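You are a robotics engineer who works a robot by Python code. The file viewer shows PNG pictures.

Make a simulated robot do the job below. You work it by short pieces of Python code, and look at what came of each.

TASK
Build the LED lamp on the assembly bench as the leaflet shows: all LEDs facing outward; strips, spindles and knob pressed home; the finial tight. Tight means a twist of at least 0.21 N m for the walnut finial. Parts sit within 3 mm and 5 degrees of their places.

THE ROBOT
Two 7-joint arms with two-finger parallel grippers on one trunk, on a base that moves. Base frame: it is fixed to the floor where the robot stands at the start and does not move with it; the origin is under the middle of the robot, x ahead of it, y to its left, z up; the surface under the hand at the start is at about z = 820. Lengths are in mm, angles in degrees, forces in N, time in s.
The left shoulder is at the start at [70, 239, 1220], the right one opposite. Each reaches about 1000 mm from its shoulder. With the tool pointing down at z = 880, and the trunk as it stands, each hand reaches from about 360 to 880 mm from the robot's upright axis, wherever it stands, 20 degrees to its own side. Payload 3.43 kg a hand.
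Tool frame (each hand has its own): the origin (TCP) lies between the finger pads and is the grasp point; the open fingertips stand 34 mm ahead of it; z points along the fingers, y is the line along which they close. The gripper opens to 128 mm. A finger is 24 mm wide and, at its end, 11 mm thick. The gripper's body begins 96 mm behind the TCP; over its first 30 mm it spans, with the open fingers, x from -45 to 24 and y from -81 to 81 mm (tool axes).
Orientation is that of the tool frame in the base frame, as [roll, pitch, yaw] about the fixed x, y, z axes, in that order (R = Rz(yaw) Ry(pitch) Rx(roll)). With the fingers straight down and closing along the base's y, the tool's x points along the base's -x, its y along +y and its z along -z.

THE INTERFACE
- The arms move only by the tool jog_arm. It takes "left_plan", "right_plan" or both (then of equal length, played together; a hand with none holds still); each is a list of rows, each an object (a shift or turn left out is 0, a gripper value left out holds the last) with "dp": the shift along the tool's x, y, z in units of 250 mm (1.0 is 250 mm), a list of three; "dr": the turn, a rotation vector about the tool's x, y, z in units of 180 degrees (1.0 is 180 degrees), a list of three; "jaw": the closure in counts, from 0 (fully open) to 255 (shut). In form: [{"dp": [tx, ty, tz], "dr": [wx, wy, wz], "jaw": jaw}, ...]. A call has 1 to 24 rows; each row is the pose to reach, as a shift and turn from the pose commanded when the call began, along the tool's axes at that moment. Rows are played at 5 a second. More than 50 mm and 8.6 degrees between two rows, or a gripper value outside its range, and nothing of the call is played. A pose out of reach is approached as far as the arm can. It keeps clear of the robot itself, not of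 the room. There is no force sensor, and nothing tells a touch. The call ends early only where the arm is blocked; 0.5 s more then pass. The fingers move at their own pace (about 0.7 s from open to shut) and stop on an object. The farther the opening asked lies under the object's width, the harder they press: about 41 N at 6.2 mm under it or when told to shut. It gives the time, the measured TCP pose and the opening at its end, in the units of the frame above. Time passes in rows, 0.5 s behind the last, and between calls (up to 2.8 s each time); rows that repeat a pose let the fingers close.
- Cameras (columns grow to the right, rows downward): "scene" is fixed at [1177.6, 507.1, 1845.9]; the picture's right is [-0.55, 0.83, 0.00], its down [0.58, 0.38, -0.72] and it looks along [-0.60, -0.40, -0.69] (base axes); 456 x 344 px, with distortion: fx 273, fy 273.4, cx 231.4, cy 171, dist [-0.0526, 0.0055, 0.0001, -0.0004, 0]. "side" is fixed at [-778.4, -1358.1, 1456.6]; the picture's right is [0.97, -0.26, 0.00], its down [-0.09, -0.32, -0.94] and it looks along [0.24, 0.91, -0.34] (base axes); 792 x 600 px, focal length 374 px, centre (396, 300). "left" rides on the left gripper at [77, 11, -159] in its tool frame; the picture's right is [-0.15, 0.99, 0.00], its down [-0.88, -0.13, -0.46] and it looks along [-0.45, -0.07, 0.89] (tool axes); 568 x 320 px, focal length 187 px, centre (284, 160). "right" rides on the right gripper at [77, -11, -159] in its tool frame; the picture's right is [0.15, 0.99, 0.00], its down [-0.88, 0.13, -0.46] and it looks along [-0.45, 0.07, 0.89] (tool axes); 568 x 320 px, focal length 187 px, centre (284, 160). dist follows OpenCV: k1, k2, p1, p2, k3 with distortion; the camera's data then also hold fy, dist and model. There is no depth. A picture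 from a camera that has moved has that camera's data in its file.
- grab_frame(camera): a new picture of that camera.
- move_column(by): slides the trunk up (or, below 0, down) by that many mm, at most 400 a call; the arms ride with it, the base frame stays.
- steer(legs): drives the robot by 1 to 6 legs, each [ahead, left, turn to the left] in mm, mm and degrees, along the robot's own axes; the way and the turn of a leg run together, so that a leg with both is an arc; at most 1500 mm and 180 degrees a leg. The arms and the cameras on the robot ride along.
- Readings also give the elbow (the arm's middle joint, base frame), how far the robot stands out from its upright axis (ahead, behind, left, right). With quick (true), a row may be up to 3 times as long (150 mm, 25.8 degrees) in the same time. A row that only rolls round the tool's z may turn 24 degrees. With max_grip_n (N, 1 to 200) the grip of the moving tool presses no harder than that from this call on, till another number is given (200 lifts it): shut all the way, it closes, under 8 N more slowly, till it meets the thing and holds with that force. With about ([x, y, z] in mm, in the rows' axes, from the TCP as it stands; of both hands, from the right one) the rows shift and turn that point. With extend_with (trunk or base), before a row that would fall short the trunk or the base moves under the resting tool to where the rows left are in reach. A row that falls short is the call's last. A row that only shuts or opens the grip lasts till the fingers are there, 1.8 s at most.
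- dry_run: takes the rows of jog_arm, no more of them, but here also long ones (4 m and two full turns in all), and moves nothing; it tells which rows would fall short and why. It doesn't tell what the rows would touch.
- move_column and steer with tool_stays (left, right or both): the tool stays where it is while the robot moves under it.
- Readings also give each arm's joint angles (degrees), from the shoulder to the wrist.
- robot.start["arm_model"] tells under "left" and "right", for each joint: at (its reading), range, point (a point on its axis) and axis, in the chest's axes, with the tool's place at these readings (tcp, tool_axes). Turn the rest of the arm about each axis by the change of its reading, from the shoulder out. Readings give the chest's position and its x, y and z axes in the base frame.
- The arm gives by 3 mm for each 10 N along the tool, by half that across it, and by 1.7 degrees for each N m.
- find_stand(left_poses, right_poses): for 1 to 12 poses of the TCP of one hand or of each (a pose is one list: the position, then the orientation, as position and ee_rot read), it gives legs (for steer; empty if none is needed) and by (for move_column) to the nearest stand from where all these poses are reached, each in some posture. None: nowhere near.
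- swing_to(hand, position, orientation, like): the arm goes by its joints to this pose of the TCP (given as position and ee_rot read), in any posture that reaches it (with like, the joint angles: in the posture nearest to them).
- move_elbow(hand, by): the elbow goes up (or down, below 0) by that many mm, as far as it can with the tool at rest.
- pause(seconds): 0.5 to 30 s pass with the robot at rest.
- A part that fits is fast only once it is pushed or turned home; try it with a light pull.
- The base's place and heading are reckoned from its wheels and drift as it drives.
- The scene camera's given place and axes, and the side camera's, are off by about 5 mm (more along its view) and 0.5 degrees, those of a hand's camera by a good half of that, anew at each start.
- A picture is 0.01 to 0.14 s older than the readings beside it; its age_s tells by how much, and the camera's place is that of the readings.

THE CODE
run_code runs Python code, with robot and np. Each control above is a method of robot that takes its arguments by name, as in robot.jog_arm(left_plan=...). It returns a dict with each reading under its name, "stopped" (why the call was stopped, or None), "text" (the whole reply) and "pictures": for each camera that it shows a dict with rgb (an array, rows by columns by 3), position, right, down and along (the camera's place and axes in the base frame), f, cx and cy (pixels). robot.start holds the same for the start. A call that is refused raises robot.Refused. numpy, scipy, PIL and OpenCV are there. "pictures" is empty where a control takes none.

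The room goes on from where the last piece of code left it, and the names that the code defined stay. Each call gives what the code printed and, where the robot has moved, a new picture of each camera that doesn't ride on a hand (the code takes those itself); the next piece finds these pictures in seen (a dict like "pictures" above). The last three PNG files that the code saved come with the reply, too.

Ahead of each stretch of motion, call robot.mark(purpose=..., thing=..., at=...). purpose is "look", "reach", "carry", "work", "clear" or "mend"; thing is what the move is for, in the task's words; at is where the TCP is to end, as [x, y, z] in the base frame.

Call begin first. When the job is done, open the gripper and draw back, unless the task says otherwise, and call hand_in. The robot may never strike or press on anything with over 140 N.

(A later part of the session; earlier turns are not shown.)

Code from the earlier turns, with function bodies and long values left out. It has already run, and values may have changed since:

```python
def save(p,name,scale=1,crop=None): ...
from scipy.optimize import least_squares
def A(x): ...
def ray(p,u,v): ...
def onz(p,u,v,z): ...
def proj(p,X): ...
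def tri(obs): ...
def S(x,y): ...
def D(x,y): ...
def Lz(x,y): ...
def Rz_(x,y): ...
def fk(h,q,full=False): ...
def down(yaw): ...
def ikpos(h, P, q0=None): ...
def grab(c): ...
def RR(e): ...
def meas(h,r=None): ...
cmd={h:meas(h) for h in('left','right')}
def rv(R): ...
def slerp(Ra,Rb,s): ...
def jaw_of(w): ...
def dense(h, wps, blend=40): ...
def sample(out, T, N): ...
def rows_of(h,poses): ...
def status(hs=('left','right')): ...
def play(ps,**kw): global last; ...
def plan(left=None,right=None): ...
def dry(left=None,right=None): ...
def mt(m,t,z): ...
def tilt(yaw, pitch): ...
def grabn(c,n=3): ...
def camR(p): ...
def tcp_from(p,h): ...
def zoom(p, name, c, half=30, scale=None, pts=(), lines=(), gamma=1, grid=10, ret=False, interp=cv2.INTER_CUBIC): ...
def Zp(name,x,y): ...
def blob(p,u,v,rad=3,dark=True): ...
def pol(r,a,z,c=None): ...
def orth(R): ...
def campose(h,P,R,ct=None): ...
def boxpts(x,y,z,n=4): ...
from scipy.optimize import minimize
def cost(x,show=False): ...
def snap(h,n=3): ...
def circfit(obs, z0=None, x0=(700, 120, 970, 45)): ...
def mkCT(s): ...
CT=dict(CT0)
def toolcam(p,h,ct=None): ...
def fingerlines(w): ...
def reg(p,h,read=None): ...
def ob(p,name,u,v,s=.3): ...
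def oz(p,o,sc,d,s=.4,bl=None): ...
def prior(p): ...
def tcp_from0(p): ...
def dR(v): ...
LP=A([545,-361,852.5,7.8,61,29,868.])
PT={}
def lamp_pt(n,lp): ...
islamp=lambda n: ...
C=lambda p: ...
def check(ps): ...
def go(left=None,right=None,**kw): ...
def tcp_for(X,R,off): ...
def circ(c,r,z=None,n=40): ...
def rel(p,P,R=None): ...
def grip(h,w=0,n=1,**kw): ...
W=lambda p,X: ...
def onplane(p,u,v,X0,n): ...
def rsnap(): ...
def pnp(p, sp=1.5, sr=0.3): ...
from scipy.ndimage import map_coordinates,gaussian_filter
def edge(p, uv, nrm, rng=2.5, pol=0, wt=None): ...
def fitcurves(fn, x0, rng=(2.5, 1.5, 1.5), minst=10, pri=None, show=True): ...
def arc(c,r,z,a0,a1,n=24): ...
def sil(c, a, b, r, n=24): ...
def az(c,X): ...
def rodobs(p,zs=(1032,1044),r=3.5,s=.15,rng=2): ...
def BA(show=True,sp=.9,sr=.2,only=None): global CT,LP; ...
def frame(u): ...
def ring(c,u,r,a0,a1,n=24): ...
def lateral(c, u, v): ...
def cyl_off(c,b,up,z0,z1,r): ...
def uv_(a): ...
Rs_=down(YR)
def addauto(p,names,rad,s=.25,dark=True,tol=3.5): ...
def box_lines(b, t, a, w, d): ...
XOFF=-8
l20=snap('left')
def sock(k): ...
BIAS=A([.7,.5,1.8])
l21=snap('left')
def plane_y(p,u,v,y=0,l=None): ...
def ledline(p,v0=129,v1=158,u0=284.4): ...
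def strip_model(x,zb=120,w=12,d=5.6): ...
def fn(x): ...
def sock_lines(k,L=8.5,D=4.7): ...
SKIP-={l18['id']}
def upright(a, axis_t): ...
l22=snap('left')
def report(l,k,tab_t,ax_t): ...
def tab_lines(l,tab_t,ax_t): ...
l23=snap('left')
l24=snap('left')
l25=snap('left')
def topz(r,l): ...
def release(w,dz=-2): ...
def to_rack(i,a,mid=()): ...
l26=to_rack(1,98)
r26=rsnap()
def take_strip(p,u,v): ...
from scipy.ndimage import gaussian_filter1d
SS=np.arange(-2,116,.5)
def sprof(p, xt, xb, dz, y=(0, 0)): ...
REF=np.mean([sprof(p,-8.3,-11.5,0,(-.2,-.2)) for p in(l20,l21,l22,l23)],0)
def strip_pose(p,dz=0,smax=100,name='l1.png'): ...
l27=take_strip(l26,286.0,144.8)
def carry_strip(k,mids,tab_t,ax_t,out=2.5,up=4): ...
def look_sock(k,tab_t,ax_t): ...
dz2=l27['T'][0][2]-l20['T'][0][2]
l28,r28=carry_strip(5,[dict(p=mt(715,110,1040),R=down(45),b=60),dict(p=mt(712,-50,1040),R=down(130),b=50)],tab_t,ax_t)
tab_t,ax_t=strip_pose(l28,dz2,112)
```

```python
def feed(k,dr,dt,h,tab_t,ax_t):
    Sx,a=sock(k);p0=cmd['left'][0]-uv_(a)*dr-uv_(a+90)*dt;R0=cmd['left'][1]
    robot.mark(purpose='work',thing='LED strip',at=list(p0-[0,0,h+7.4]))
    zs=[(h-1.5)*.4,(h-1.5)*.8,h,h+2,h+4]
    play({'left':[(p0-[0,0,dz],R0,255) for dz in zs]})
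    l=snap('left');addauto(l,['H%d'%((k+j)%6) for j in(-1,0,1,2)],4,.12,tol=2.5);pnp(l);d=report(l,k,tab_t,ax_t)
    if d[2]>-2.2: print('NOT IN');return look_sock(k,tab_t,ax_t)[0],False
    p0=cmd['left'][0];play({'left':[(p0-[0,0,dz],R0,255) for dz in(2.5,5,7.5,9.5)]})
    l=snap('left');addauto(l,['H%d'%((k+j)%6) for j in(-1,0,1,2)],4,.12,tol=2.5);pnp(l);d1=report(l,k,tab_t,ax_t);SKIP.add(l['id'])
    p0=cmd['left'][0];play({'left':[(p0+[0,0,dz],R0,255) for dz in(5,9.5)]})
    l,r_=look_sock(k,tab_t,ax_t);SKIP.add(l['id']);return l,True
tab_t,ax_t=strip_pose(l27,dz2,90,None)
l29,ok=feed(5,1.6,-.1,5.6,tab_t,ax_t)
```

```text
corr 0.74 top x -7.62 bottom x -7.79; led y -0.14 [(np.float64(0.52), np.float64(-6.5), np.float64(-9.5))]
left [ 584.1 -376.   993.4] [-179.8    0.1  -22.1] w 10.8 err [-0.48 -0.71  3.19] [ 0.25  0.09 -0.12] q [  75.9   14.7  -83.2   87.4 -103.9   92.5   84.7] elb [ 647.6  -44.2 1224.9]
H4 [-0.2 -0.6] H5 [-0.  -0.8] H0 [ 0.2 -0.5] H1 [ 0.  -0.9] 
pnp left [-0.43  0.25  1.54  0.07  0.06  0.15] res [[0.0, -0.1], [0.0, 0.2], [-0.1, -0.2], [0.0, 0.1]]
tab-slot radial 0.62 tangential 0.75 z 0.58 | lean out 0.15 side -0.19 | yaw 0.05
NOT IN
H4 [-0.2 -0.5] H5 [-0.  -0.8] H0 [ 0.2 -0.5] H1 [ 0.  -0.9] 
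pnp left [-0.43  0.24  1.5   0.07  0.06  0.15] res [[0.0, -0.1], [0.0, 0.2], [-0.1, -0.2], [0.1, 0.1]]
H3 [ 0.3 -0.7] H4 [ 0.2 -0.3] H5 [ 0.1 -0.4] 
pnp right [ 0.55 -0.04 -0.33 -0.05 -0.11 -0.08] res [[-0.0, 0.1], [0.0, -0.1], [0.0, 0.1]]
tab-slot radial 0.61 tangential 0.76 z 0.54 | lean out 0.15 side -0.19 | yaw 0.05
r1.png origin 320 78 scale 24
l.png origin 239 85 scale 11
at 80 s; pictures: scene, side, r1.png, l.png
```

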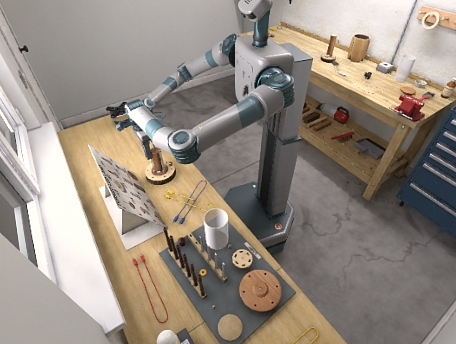

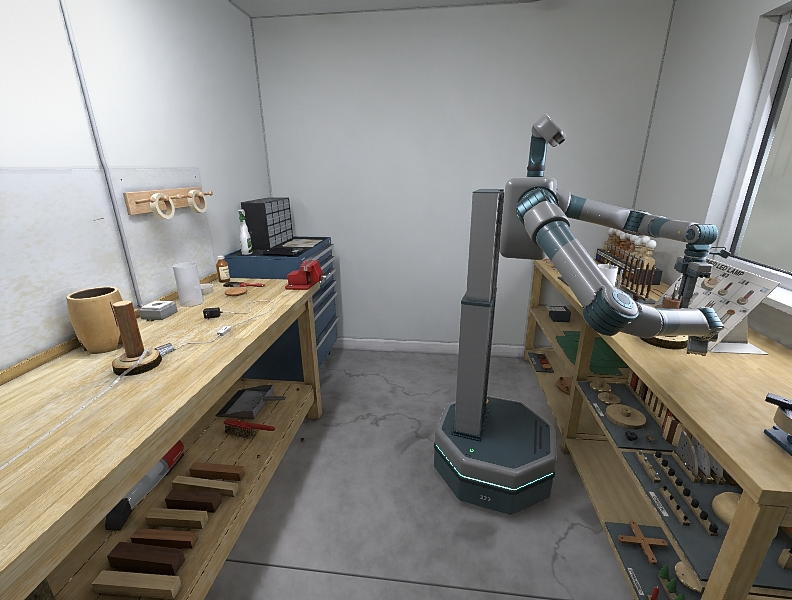

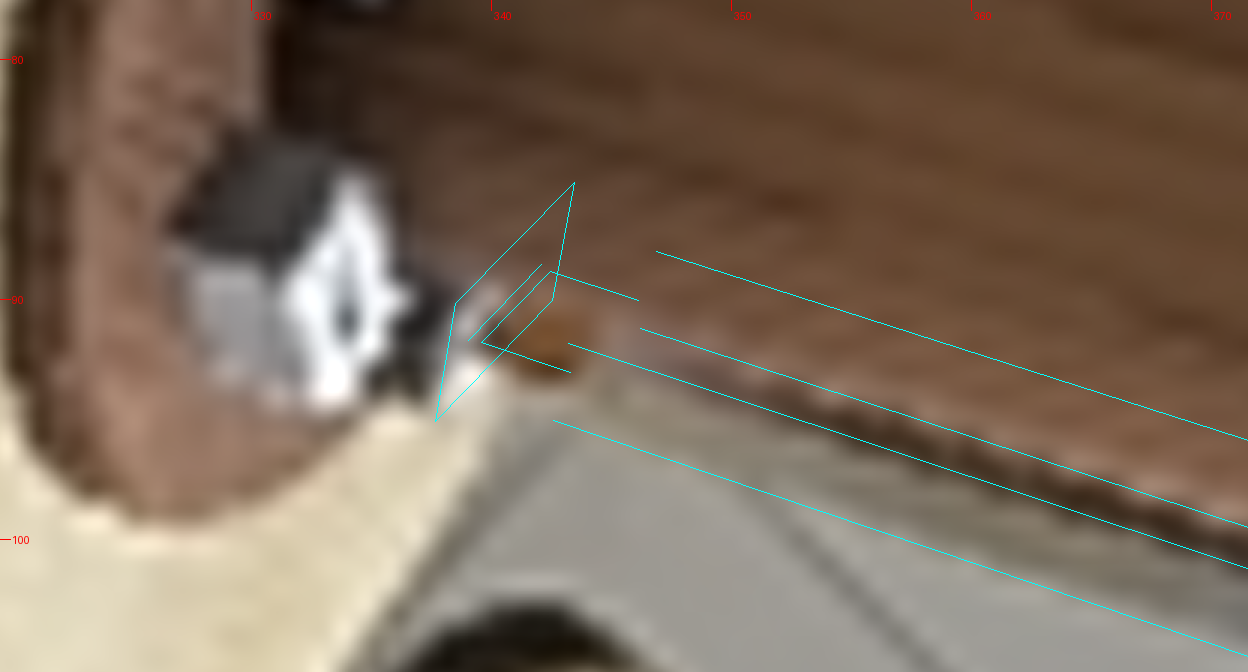

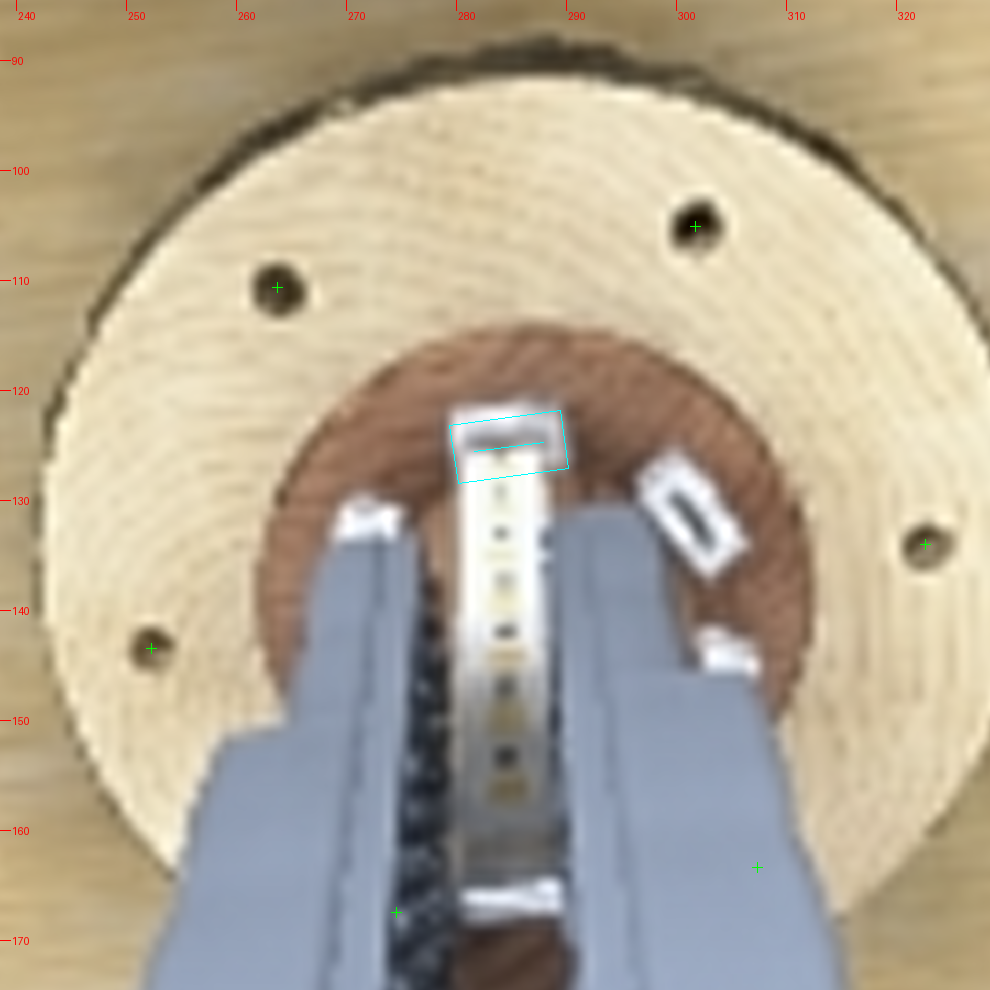

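```python
def pnp_edge(p,holes,plinth=True,sp=2.,sr=.25,show=True,rh=3.7):
    P,R=p['T'] if 'T' in p else prior(p);P0,R0=prior(p);a0=az(campose(p['h'],P,R,CT),LP[:3])
    x0=np.r_[P-P0,np.degrees(rv(R@R0.T)),rh,42.3]
    def fn(x):
        c=dict(campose(p['h'],P0+x[:3],dR(x[3:6])@R0,CT),rgb=p['rgb'])
        o=[(c,arc(lamp_pt('H%d'%(k%6),LP),x[6],LP[2],0,345,24),-1) for k in holes]
        return o
    x=A(x0)
    for r_ in(1.5,1.2):
        D=[]
        for c,X,pol_ in fn(x):
            uv=proj(c,X);n=uv-uv.mean(0);n/=np.linalg.norm(n,axis=1)[:,None];o,st=edge(c,uv,n,r_,1);D.append((uv+o[:,None]*n,n,np.clip(st/np.median(st),0,1)**3*(st>.6*np.median(st))))
        f=lambda y:np.r_[np.concatenate([((proj(cv[0],cv[1])-q)*n).sum(1)*w/.35 for cv,(q,n,w) in zip(fn(y),D)]),y[:3]/sp,y[3:6]/sr,(y[6:]-x0[6:])]
        o=least_squares(f,x,loss='soft_l1');x=o.x
    p['T']=(P0+x[:3],dR(x[3:6])@R0);p['c']=dict(campose(p['h'],*p['T'],CT),rgb=p['rgb'])
    if show: print('pnp_edge',x[:7],'rms',round(float(np.std(o.fun[:-8])*.35),2))
t1=A([-11.65,-.45,126.5]);a1=A([-3.2,-.3,125])
for l in(l22,l23,l24,l25): pnp_edge(l,[0,1,2,3]);report(l,1,t1,a1)
for l in(l28,l29): pnp_edge(l,[4,5,0,1]);report(l,5,tab_t,ax_t)
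zoom(C(l29),'l.png',(287,125),(42,28),scale=16,lines=sock_lines(5,8,4.3)+sock_lines(4,8,4.3)+sock_lines(0,8,4.3)+[circ(lamp_pt('H%d'%k,LP),3.7) for k in range(6)]+[circ(LP,42.3,859)],gamma=1.5)
```

```text
pnp_edge [-0.48  0.69  0.36  0.01  0.03  0.31  3.51] rms 0.08
tab-slot radial 1.24 tangential 0.62 z 2.71 | lean out -0.02 side -0.11 | yaw -0.05
pnp_edge [-0.81  0.34  0.29  0.06  0.02  0.19  3.51] rms 0.09
tab-slot radial -0.25 tangential 0.64 z -3.26 | lean out -0.09 side -0.03 | yaw -0.16
pnp_edge [-0.41  0.52  1.31 -0.03  0.05  0.2   3.54] rms 0.09
tab-slot radial -0.34 tangential 0.37 z -7.74 | lean out 0.13 side -0.09 | yaw -0.13
pnp_edge [-0.28  0.59 -1.93  0.   -0.    0.14  3.52] rms 0.1
tab-slot radial -0.28 tangential 0.36 z -7.57 | lean out 0.12 side -0.08 | yaw -0.15
pnp_edge [-0.13  0.21  0.29 -0.03  0.03  0.02  3.65] rms 0.17
tab-slot radial 1.81 tangential -0.17 z 5.52 | lean out 0.14 side -0.14 | yaw -0.06
pnp_edge [-0.09  0.01  1.46  0.11  0.03  0.17  3.66] rms 0.09
tab-slot radial 1.04 tangential 0.77 z 0.50 | lean out 0.14 side -0.24 | yaw 0.07
l.png origin 245 97 scale 16
at 80 s; pictures: l.png
```

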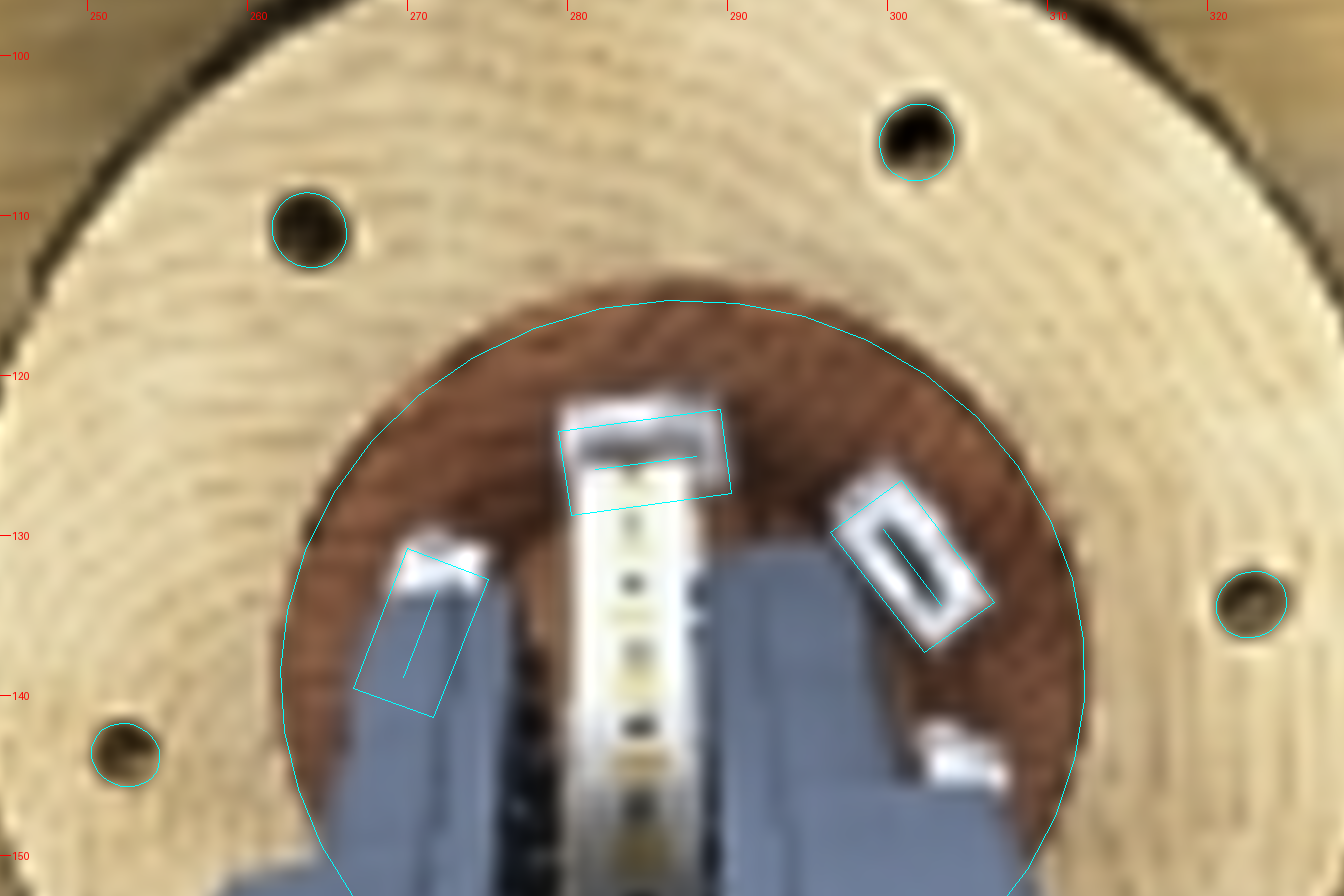

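```python
def lsock(k,tab_t,ax_t):
    l=snap('left');hs=[(k+j)%6 for j in(-1,0,1,2)];addauto(l,['H%d'%j for j in hs],4,.2,tol=2.5);pnp(l);pnp_edge(l,hs);SKIP.add(l['id'])
    return l,report(l,k,tab_t,ax_t)
def look_sock(k,tab_t,ax_t):
    l,d=lsock(k,tab_t,ax_t);r_=rsnap();pnp(r_);Sx,a=sock(k);SKIP.add(r_['id'])
    zoom(C(r_),'r1.png',proj(C(r_),Sx+[0,0,10])[0],(26,14),scale=24,lines=tab_lines(l,tab_t,ax_t)+sock_lines(k,8,4.3))
    zoom(C(l),'l.png',(285,135),(42,36),scale=12,lines=sock_lines(k,8,4.3)+[circ(lamp_pt('H%d'%j,LP),3.6) for j in range(6)])
    return l,r_
def feed(k,dr,dt,zs,tab_t,ax_t):
    Sx,a=sock(k);p0=cmd['left'][0]-uv_(a)*dr-uv_(a+90)*dt;R0=cmd['left'][1]
    play({'left':[(p0-[0,0,dz],R0,255) for dz in zs]})
    l,d=lsock(k,tab_t,ax_t)
    if d[2]>-1.8: print('NOT IN');return look_sock(k,tab_t,ax_t)[0],False
    robot.mark(purpose='work',thing='LED strip',at=list(cmd['left'][0]-[0,0,4]))
    p0=cmd['left'][0];T=7.5+d[2]+5.5;play({'left':[(p0-[0,0,dz],R0,255) for dz in np.linspace(0,T,5)[1:]]})
    l,d=lsock(k,tab_t,ax_t)
    p0=cmd['left'][0];play({'left':[(p0+[0,0,dz],R0,255) for dz in(5,9.5)]})
    l,r_=look_sock(k,tab_t,ax_t);return l,True
robot.mark(purpose='mend',thing='LED strip',at=list(cmd['left'][0]))
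l30,ok=feed(5,1.05,.8,[-5,-7,-6,-4,-2,0],tab_t,ax_t)
```

```text
left [ 581.9 -376.1  988.2] [-179.7    0.3  -22.1] w 10.8 err [-1.4  -0.46 -2.01] [ 0.42  0.24 -0.12] q [  75.6   14.6  -83.4   87.4 -104.1   92.4   84.9] elb [ 647.9  -41.2 1221.4]
H4 [ 0.4 -0.3] H5 [ 0.5 -0.4] H0 [ 0.5 -0.4] H1 [ 0.4 -0.5] 
pnp left [-0.09  0.65  0.27  0.09  0.01  0.09] res [[0.0, -0.0], [-0.0, 0.0], [-0.0, -0.0], [0.0, 0.1]]
pnp_edge [0.19 0.5  0.17 0.12 0.01 0.06 3.71] rms 0.1
tab-slot radial -0.46 tangential 0.21 z -4.24 | lean out 0.22 side -0.29 | yaw 0.01
left [ 582.2 -376.1  985.7] [-179.8    0.3  -22. ] w 10.8 err [-1.1  -0.46  4.25] [ 0.33  0.28 -0.02] q [  75.3   14.5  -83.5   86.9 -104.3   92.    84.6] elb [ 647.1  -42.8 1220.7]
H4 [-0.2 -0.4] H5 [-0.2 -0.3] H0 [ 0.3 -0.4] H1 [ 0.1 -0.5] 
pnp left [-0.12  0.09  1.45  0.    0.01  0.08] res [[0.0, 0.0], [0.1, -0.0], [-0.2, 0.0], [0.0, 0.0]]
pnp_edge [ 0.48 -0.27  1.72  0.08  0.07  0.14  3.63] rms 0.12
tab-slot radial -0.31 tangential 0.03 z -7.39 | lean out 0.31 side -0.19 | yaw 0.12
left [ 582.5 -376.1  985.7] [-179.8    0.3  -21.9] w 10.8 err [-0.8  -0.46 -5.25] [0.33 0.28 0.08] q [  75.4   14.7  -83.4   87.2 -104.1   92.1   84.7] elb [ 646.3  -41.9 1220.1]
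H4 [ 0.3 -0.2] H5 [ 0.3 -0.4] H0 [ 0.2 -0.3] H1 [-0.  -0.1] 
pnp left [-0.39  0.6  -0.8  -0.   -0.    0.01] res [[-0.0, -0.0], [0.0, 0.1], [-0.1, 0.0], [0.1, -0.1]]
pnp_edge [ 0.04  0.38 -1.12  0.04  0.05  0.06  3.66] rms 0.15
tab-slot radial -0.33 tangential -0.08 z -7.09 | lean out 0.32 side -0.14 | yaw 0.07
H3 [ 0.1 -0.2] H4 [ 0.1 -0.2] H5 [ 0.1 -0.2] 
pnp right [-0.18 -0.38  0.14  0.    0.01 -0.03] res [[0.0, -0.0], [-0.0, 0.0], [-0.0, 0.0]]
r1.png origin 321 78 scale 24
l.png origin 243 99 scale 12
at 83 s; pictures: scene, side, r1.png, l.png
```

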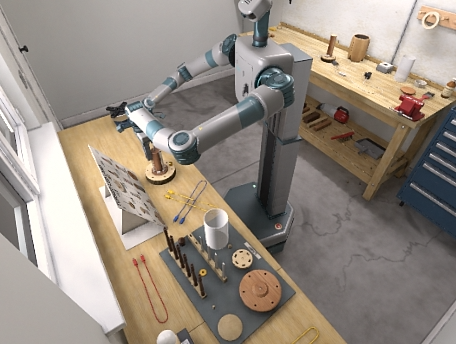

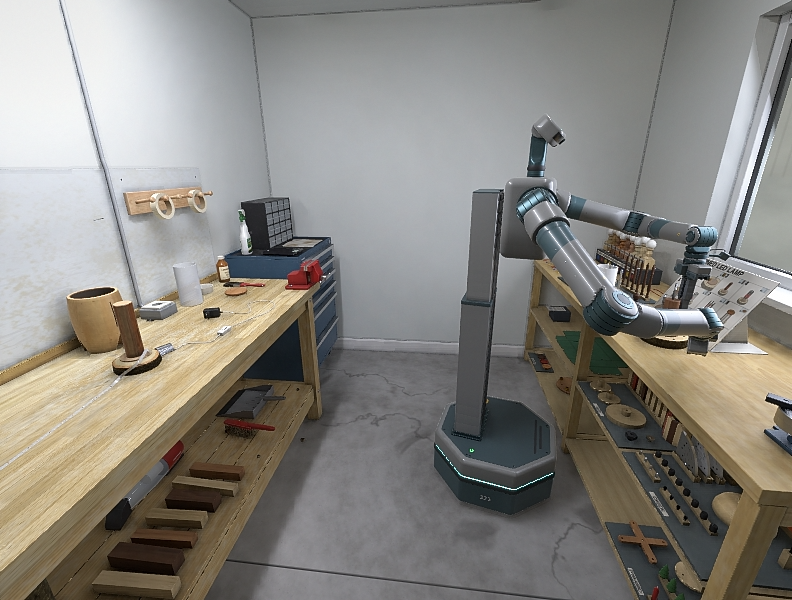

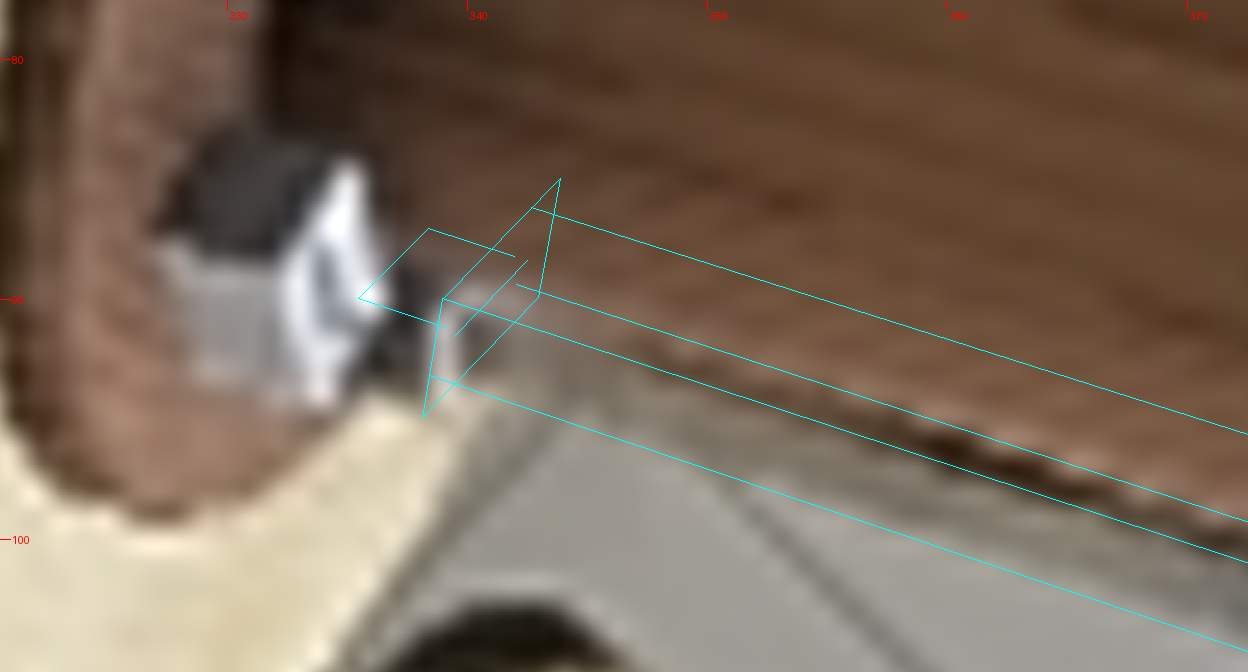

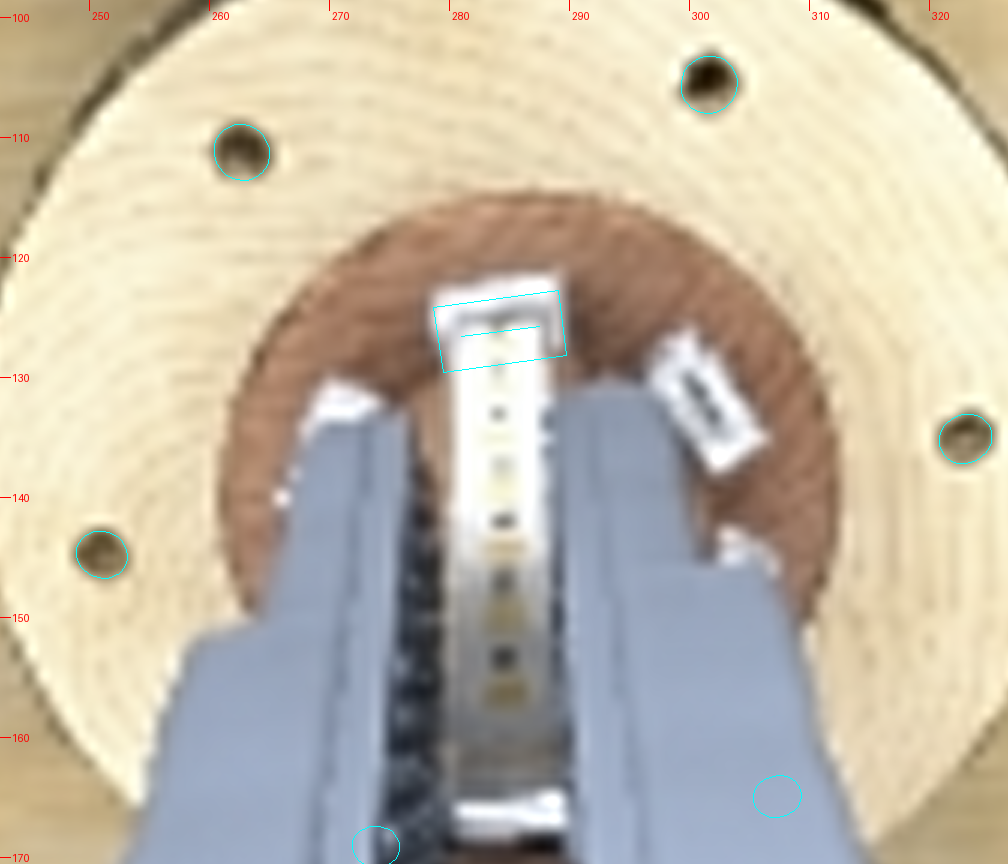

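```python
PT['st3']=A([792.9,112.2,959.5])
l31=to_rack(2,-22,[dict(p=mt(715,20,1085),R=down(90),b=60)])
r31=rsnap();pnp(r31)
zoom(C(r31),'r.png',(400,85),(75,45),scale=9,lines=[[pol(28.9,a_,868,LP),pol(28.9,a_,994,LP)] for a_ in(98,-22)])
```

```text
left [ 581.1 -376.8  987.3] [179.8   0.  -22. ] w 20.9 err [-2.2  -1.16 -1.65] [-0.16  0.15 -0.02] q [  75.4   14.9  -83.3   87.7 -104.4   92.    85. ] elb [ 649.2  -39.7 1220.9]
left [ 786.4  112.4 1004.4] [179.7  -0.1 163.2] w 25.7 err [ 0.46 -2.61 -2.9 ] [ 0.32  0.01 -0.  ] q [  72.2   76.9  -82.4  105.   -96.6   81.7 -133.2] elb [ 606.7  394.9 1292.7]
T1 [ 0.7 -0.2] T2 [ 0.7 -0.3] T3 [ 0.7 -0. ] 
T [ 0.8 -0.4] 
washer [ 0.5 -0.8] 
pnp left [ 0.26 -0.79  0.92 -0.16  0.    0.11] res [[0.1, -0.1], [-0.1, 0.0], [0.0, -0.1], [-0.0, 0.2], [-0.1, 0.4]]
l.png origin 256 102 scale 17
H3 [-0.3 -0.1] H4 [-0.3 -0.2] H5 [-0.4  0. ] 
pnp right [ 0.28 -0.04  0.29  0.02 -0.08  0.12] res [[-0.0, -0.0], [-0.1, 0.1], [0.1, -0.1]]
r.png origin 325 40 scale 9
at 91 s; pictures: scene, side, l.png, r.png
```

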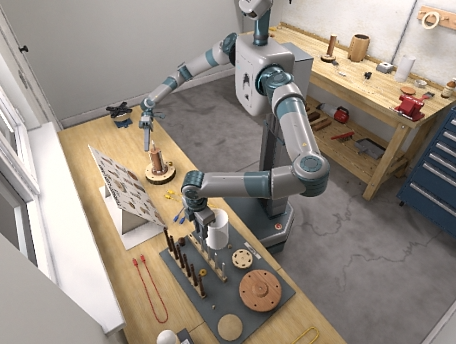

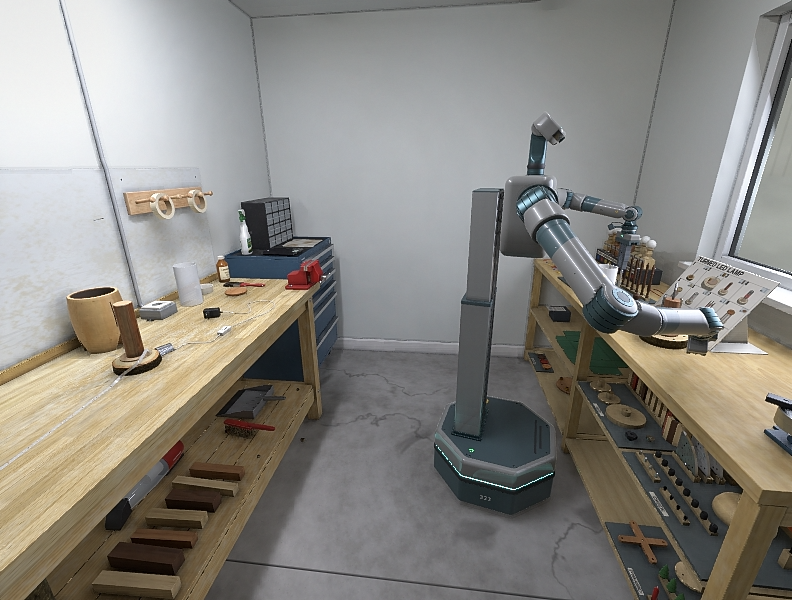

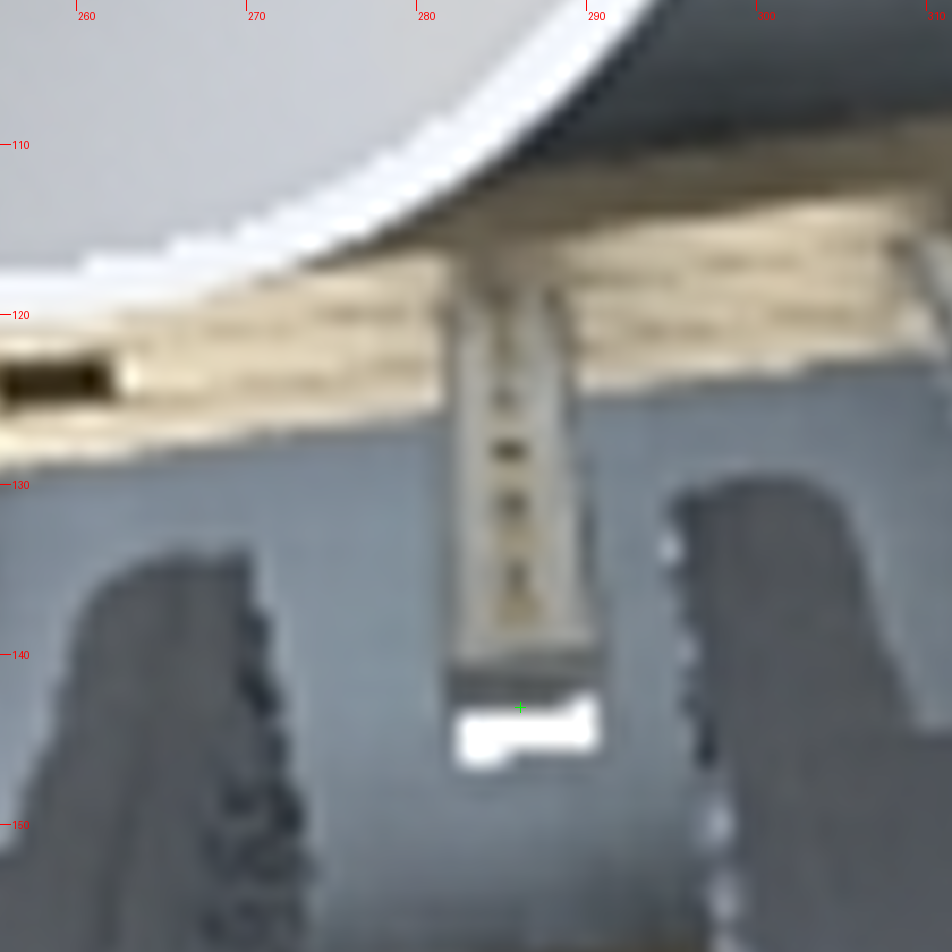

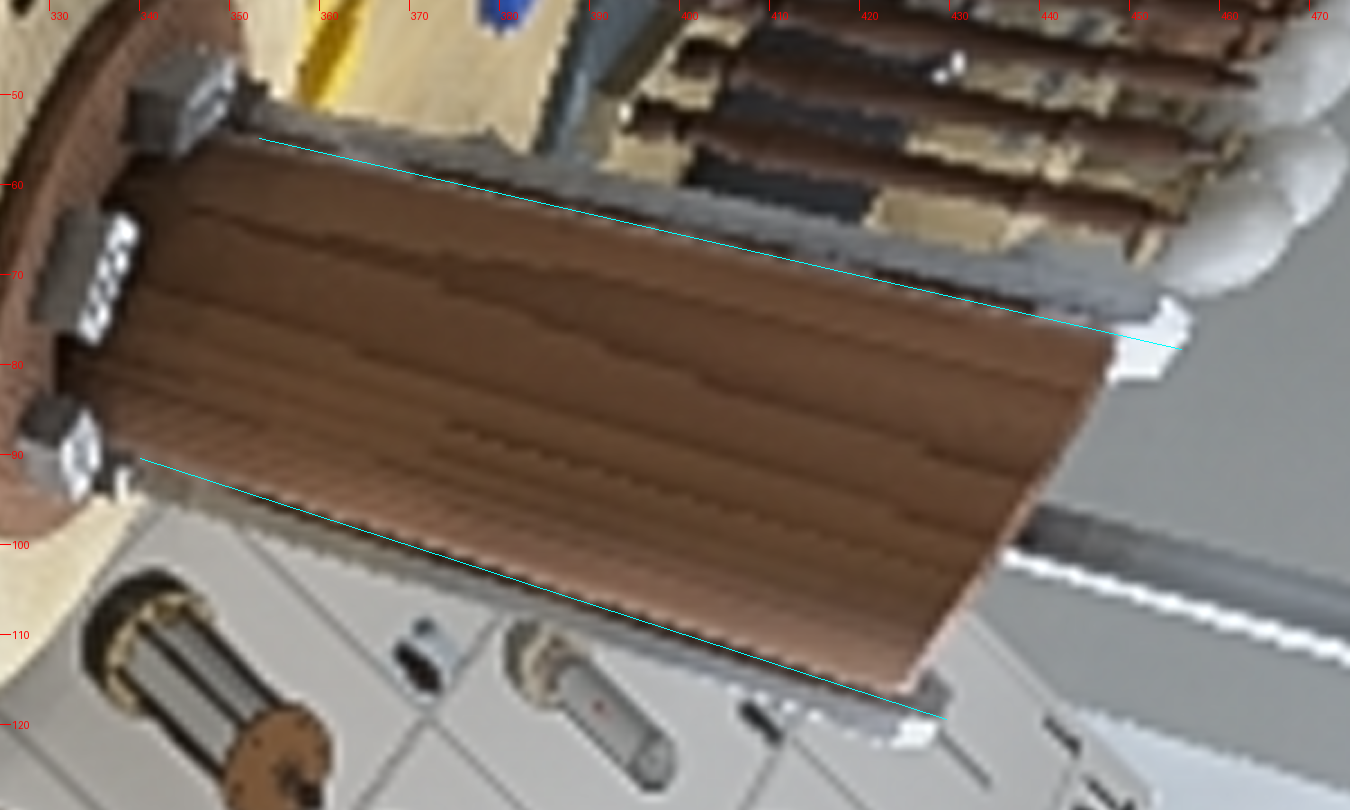

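```python
def carry_strip(k,mids,tab_t,ax_t,out=.7,up=2.5):
    Sx,a=sock(k);Rt=upright(a,ax_t);p0=cmd['left'][0]
    Pt=tcp_for(Sx+uv_(a)*out+[0,0,up],Rt,tab_t)+BIAS
    robot.mark(purpose='carry',thing='LED strip',at=list(Pt))
    go(left=[dict(p=p0+[0,0,32],v=18,b=6),dict(p=p0+[0,-4,62],b=20)]+mids+[dict(p=Pt+uv_(a)*20+[0,0,36],R=Rt,b=12),dict(p=Pt+uv_(a)*1.2+[0,0,18],v=16,b=6),dict(p=Pt,v=8)])
    return look_sock(k,tab_t,ax_t)
l32=take_strip(l31,286.5,144.7);dz3=l32['T'][0][2]-l20['T'][0][2]
tab_t,ax_t=strip_pose(l32,dz3,90)
if abs(tab_t[0]+8)<4.5:
    l33,r33=carry_strip(0,[dict(p=mt(730,230,1040),R=down(25),b=50),dict(p=mt(705,60,1040),R=down(125),b=60)],tab_t,ax_t)
    strip_pose(l33,dz3,100,'l2.png')
```

```text
top [794.88 111.76 959.5 ]
left [786.6 114.5 952.9] [179.8  -0.2 163.2] w 25.7 err [-0.08 -2.24 -2.14] [0.29 0.19 0.11] q [  67.4   75.6  -84.1  102.7  -99.3   75.7 -133.5] elb [ 606.7  392.4 1280.4]
left [786.5 114.6 952.7] [179.8  -0.2 163.2] w 10.8 err [-0.18 -2.14 -2.34] [0.29 0.19 0.11] q [  67.3   75.6  -84.1  102.7  -99.3   75.7 -133.5] elb [ 608.6  389.3 1278.5]
T1 [0.9 0.5] T2 [0.6 0.4] T3 [0.5 0.6] 
T [0.5 0.6] 
pnp left [-0.37 -1.05  0.08  0.04  0.07  0.13] res [[-0.1, 0.0], [0.0, 0.0], [-0.0, -0.0], [0.1, 0.0]]
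z 954.4683259210718
corr 0.84 top x -7.14 bottom x -7.70; led y -0.05 [(np.float64(0.64), np.float64(-8.0), np.float64(-6.0))]
l1.png origin 268 121 scale 20
Traceback (most recent call last):
  File "code63", line 11, in <module>
    l33,r33=carry_strip(0,[dict(p=mt(730,230,1040),R=down(25),b=50),dict(p=mt(705,60,1040),R=down(125),b=60)],tab_t,ax_t)
            ~~~~~~~~~~~^^^^^^^^^^^^^^^^^^^^^^^^^^^^^^^^^^^^^^^^^^^^^^^^^^^^^^^^^^^^^^^^^^^^^^^^^^^^^^^^^^^^^^^^^^^^^^^^^^
  File "code63", line 6, in carry_strip
    go(left=[dict(p=p0+[0,0,32],v=18,b=6),dict(p=p0+[0,-4,62],b=20)]+mids+[dict(p=Pt+uv_(a)*20+[0,0,36],R=Rt,b=12),dict(p=Pt+uv_(a)*1.2+[0,0,18],v=16,b=6),dict(p=Pt,v=8)])
    ~~^^^^^^^^^^^^^^^^^^^^^^^^^^^^^^^^^^^^^^^^^^^^^^^^^^^^^^^^^^^^^^^^^^^^^^^^^^^^^^^^^^^^^^^^^^^^^^^^^^^^^^^^^^^^^^^^^^^^^^^^^^^^^^^^^^^^^^^^^^^^^^^^^^^^^^^^^^^^^^^^^^^^^
  File "code22", line 7, in go
    ps=plan(left,right);check(ps);r=play(ps,**kw)
                        ~~~~~^^^^
  File "code22", line 5, in check
    if 'every row is in reach' not in t: raise RuntimeError(t)
                                         ^^^^^^^^^^^^^^^^^^^^^
RuntimeError: left hand would fall short: row 18, 19, 20, 21, 22, 23, 24 (row 18: joint 7 at its end (1 is at the shoulder); short by 6.0 mm and 83.0 degrees; another posture of the arm reaches the last pose; with extend_with the robot looks for a place from which the rows are in reach)
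at 93 s; pictures: scene, side, l1.png
```

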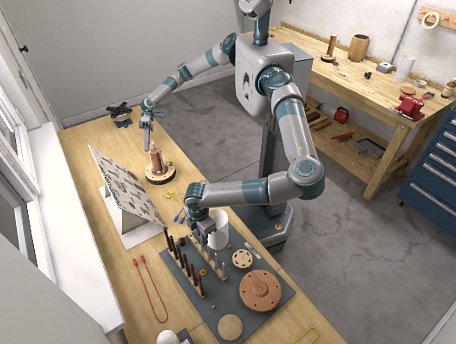

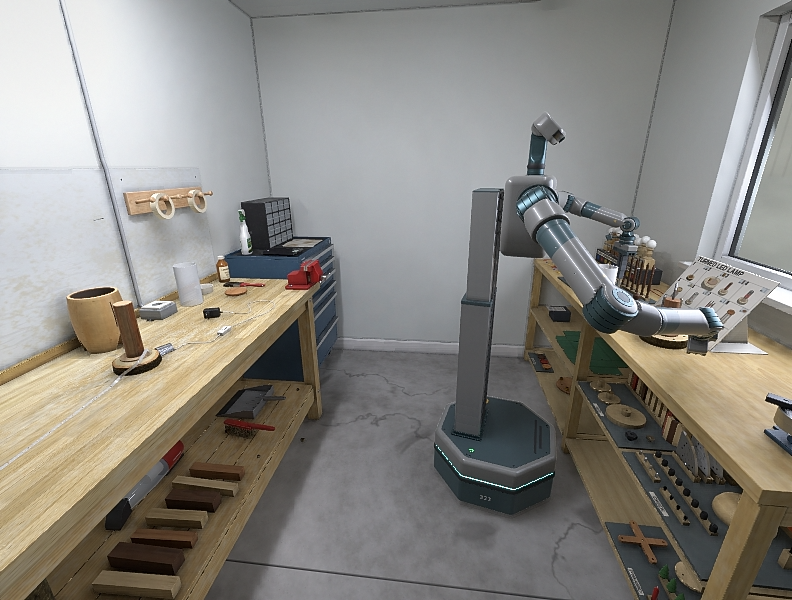

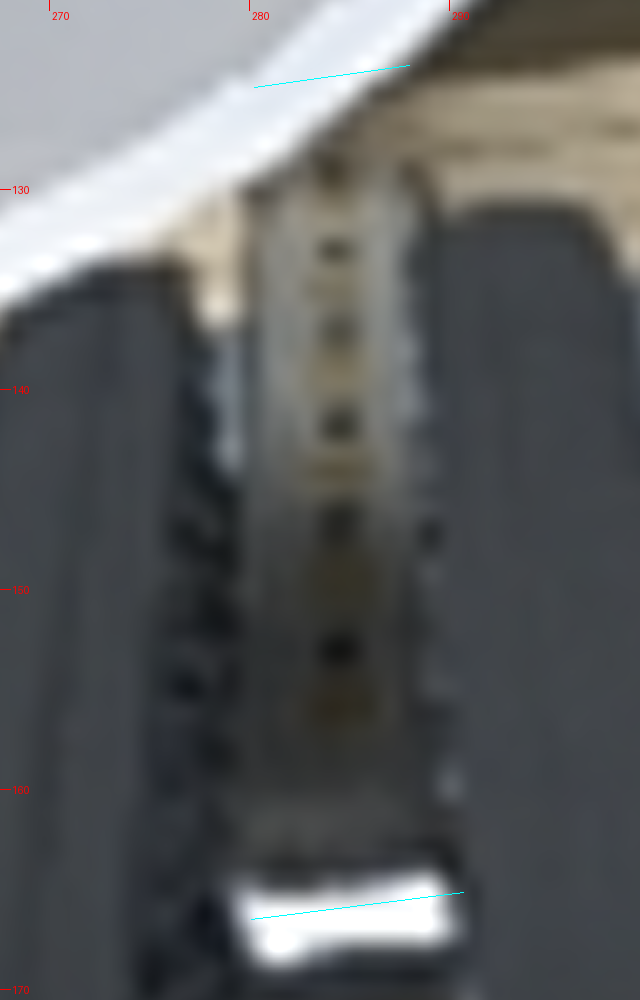

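```python
def rows_of(h,poses):
    p0,R0=cmd[h];out=[];prev=np.zeros(3)
    for p,R,j in poses:
        v=rv(R0.T@R);n=np.linalg.norm(v)
        if n>1:
            v2=v*(1-2*np.pi/n)
            if np.linalg.norm(v2-prev)<np.linalg.norm(v-prev): v=v2
        prev=v;out.append(dict(dp=list(map(float,R0.T@(p-p0)/250)),dr=list(map(float,v/np.pi)),jaw=int(round(j))))
    return out
l33,r33=carry_strip(0,[dict(p=mt(730,230,1040),R=down(25),b=50),dict(p=mt(705,60,1040),R=down(125),b=60)],tab_t,ax_t)
strip_pose(l33,dz3,100,'l2.png')
```

```text
left [ 576.6 -341.   995.9] [-180.    -0.4   37.9] w 10.8 err [-2.31 -2.22 -2.46] [ 0.09 -0.11 -0.12] q [  71.8   18.5  -77.7   95.4 -107.1   97.8  147.1] elb [ 653.4  -12.1 1198. ]
H5 [-0.2 -0.1] H0 [-0.3 -0.4] H1 [-0.1 -0.3] H2 [-0.3 -0.3] 
pnp left [-0.31 -0.55 -0.17 -0.   -0.    0.09] res [[-0.0, -0.1], [0.1, 0.1], [-0.1, -0.0], [0.1, -0.0]]
pnp_edge [-0.15 -0.71 -0.15  0.06 -0.01  0.09  3.51] rms 0.16
tab-slot radial -0.45 tangential -1.04 z 2.93 | lean out -0.16 side -0.03 | yaw 0.04
H3 [0.  0.2] H4 [-0.1 -0.1] H5 [-0.1 -0.1] 
pnp right [-0.42 -0.37  0.41 -0.04 -0.06  0.06] res [[-0.0, -0.1], [0.0, 0.1], [0.0, 0.0]]
r1.png origin 330 62 scale 24
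l.png origin 243 99 scale 12
corr 0.83 top x -7.09 bottom x -7.77; led y -0.15 [(np.float64(0.61), np.float64(-6.5), np.float64(-9.5))]
l2.png origin 268 121 scale 20
at 102 s; pictures: scene, side, r1.png, l.png, l2.png
```

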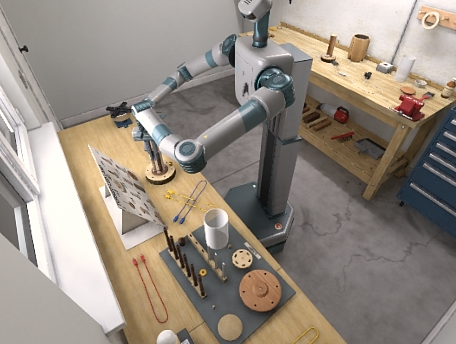

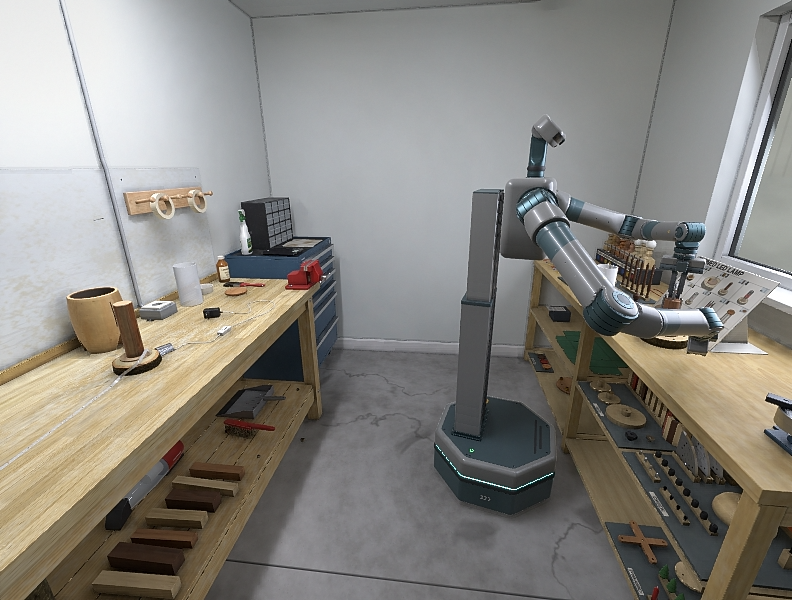

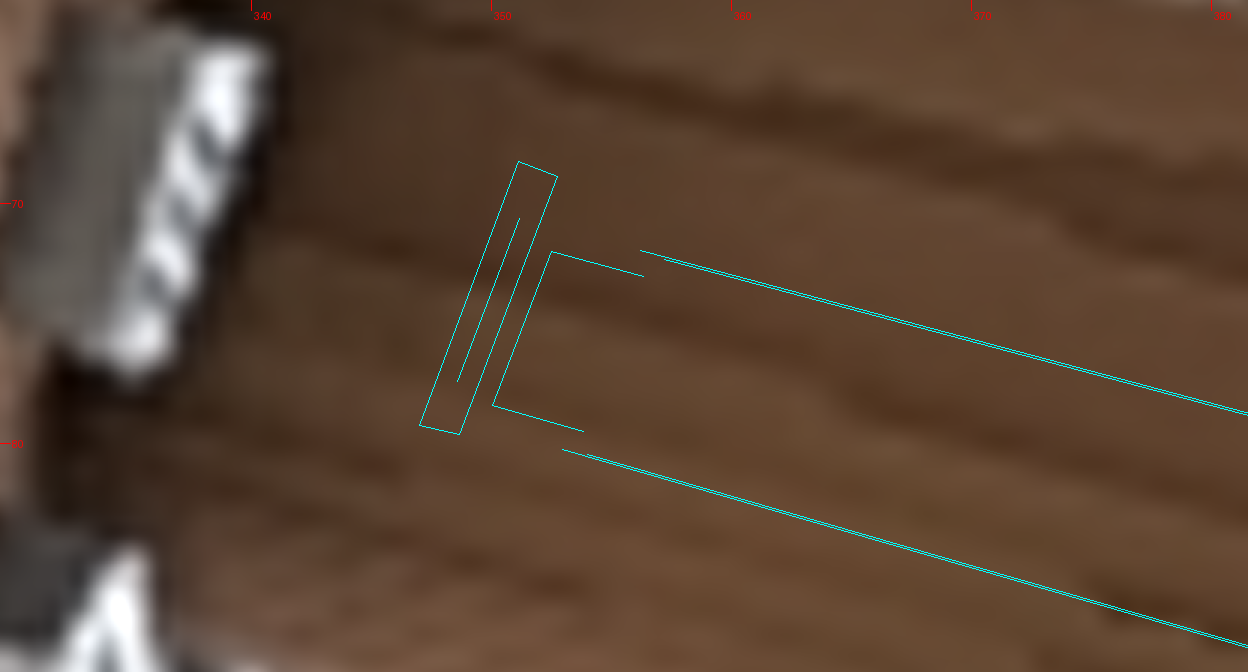

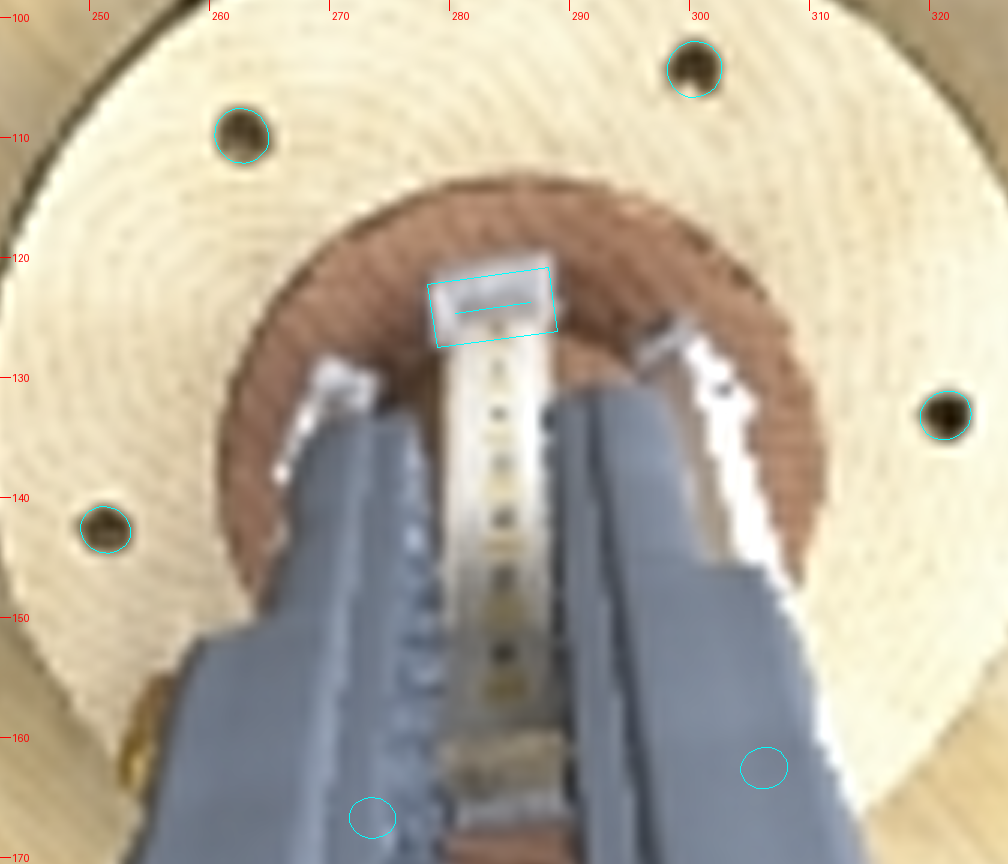

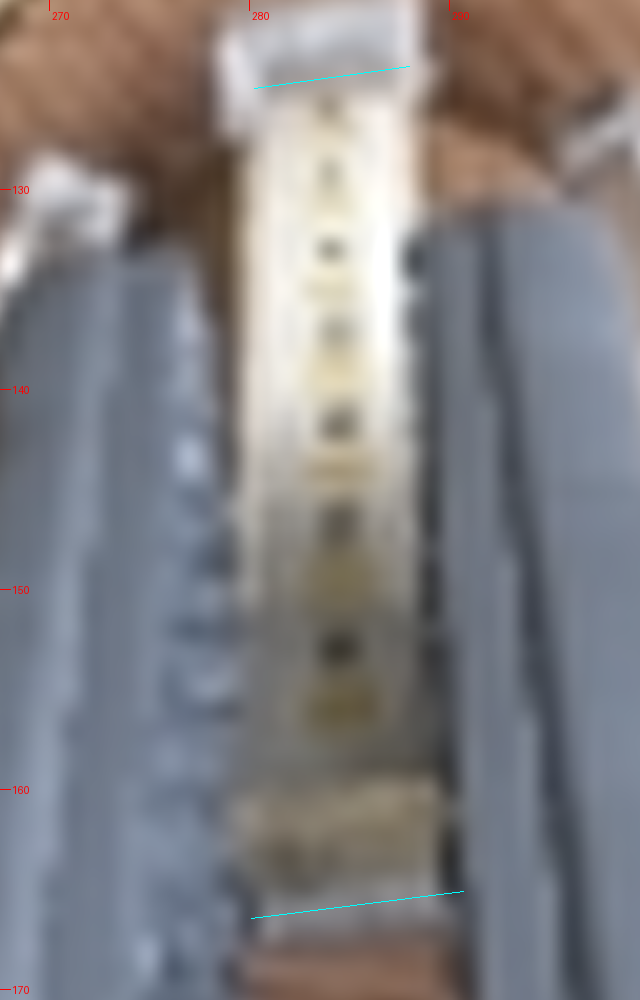

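```python
robot.mark(purpose='work',thing='LED strip',at=list(cmd['left'][0]-[0,0,10]))
l34,ok=feed(0,-.15,-1.05,[0,1,2.5,4.5,6.5],tab_t,ax_t)
```

```text
left [ 576.4 -339.7  993.3] [179.9  -0.3  38. ] w 10.8 err [-1.98 -1.84  1.44] [-0.05 -0.1  -0.02] q [  71.5   18.8  -77.8   95.7 -107.4   97.5  147.1] elb [ 654.7   -9.8 1196.4]
H5 [-0.1 -0. ] H0 [-0.  -0.1] H1 [ 0.2 -0.1] H2 [ 0.  -0.2] 
pnp left [-0.08  0.05  0.63  0.   -0.02  0.1 ] res [[0.1, -0.0], [0.0, 0.1], [-0.1, 0.0], [0.0, -0.0]]
pnp_edge [ 0.14  0.07  0.51 -0.02 -0.02  0.1   3.51] rms 0.1
tab-slot radial 0.98 tangential 0.30 z -0.38 | lean out -0.07 side 0.09 | yaw 0.09
NOT IN
H5 [-0.1 -0. ] H0 [-0.  -0.1] H1 [ 0.2 -0.1] H2 [ 0.  -0.2] 
pnp left [-0.07  0.05  0.64  0.01 -0.02  0.1 ] res [[0.1, -0.0], [0.0, 0.1], [-0.1, 0.0], [0.0, -0.0]]
pnp_edge [ 0.13  0.08  0.52 -0.02 -0.02  0.1   3.49] rms 0.1
tab-slot radial 0.97 tangential 0.30 z -0.38 | lean out -0.07 side 0.09 | yaw 0.09
H3 [-0.   0.1] H4 [-0.1 -0. ] H5 [-0.1 -0.1] 
pnp right [-0.37 -0.14  0.3  -0.05 -0.07 -0.01] res [[-0.0, -0.0], [0.1, -0.0], [-0.0, 0.1]]
r1.png origin 330 62 scale 24
l.png origin 243 99 scale 12
at 103 s; pictures: scene, side, r1.png, l.png
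```

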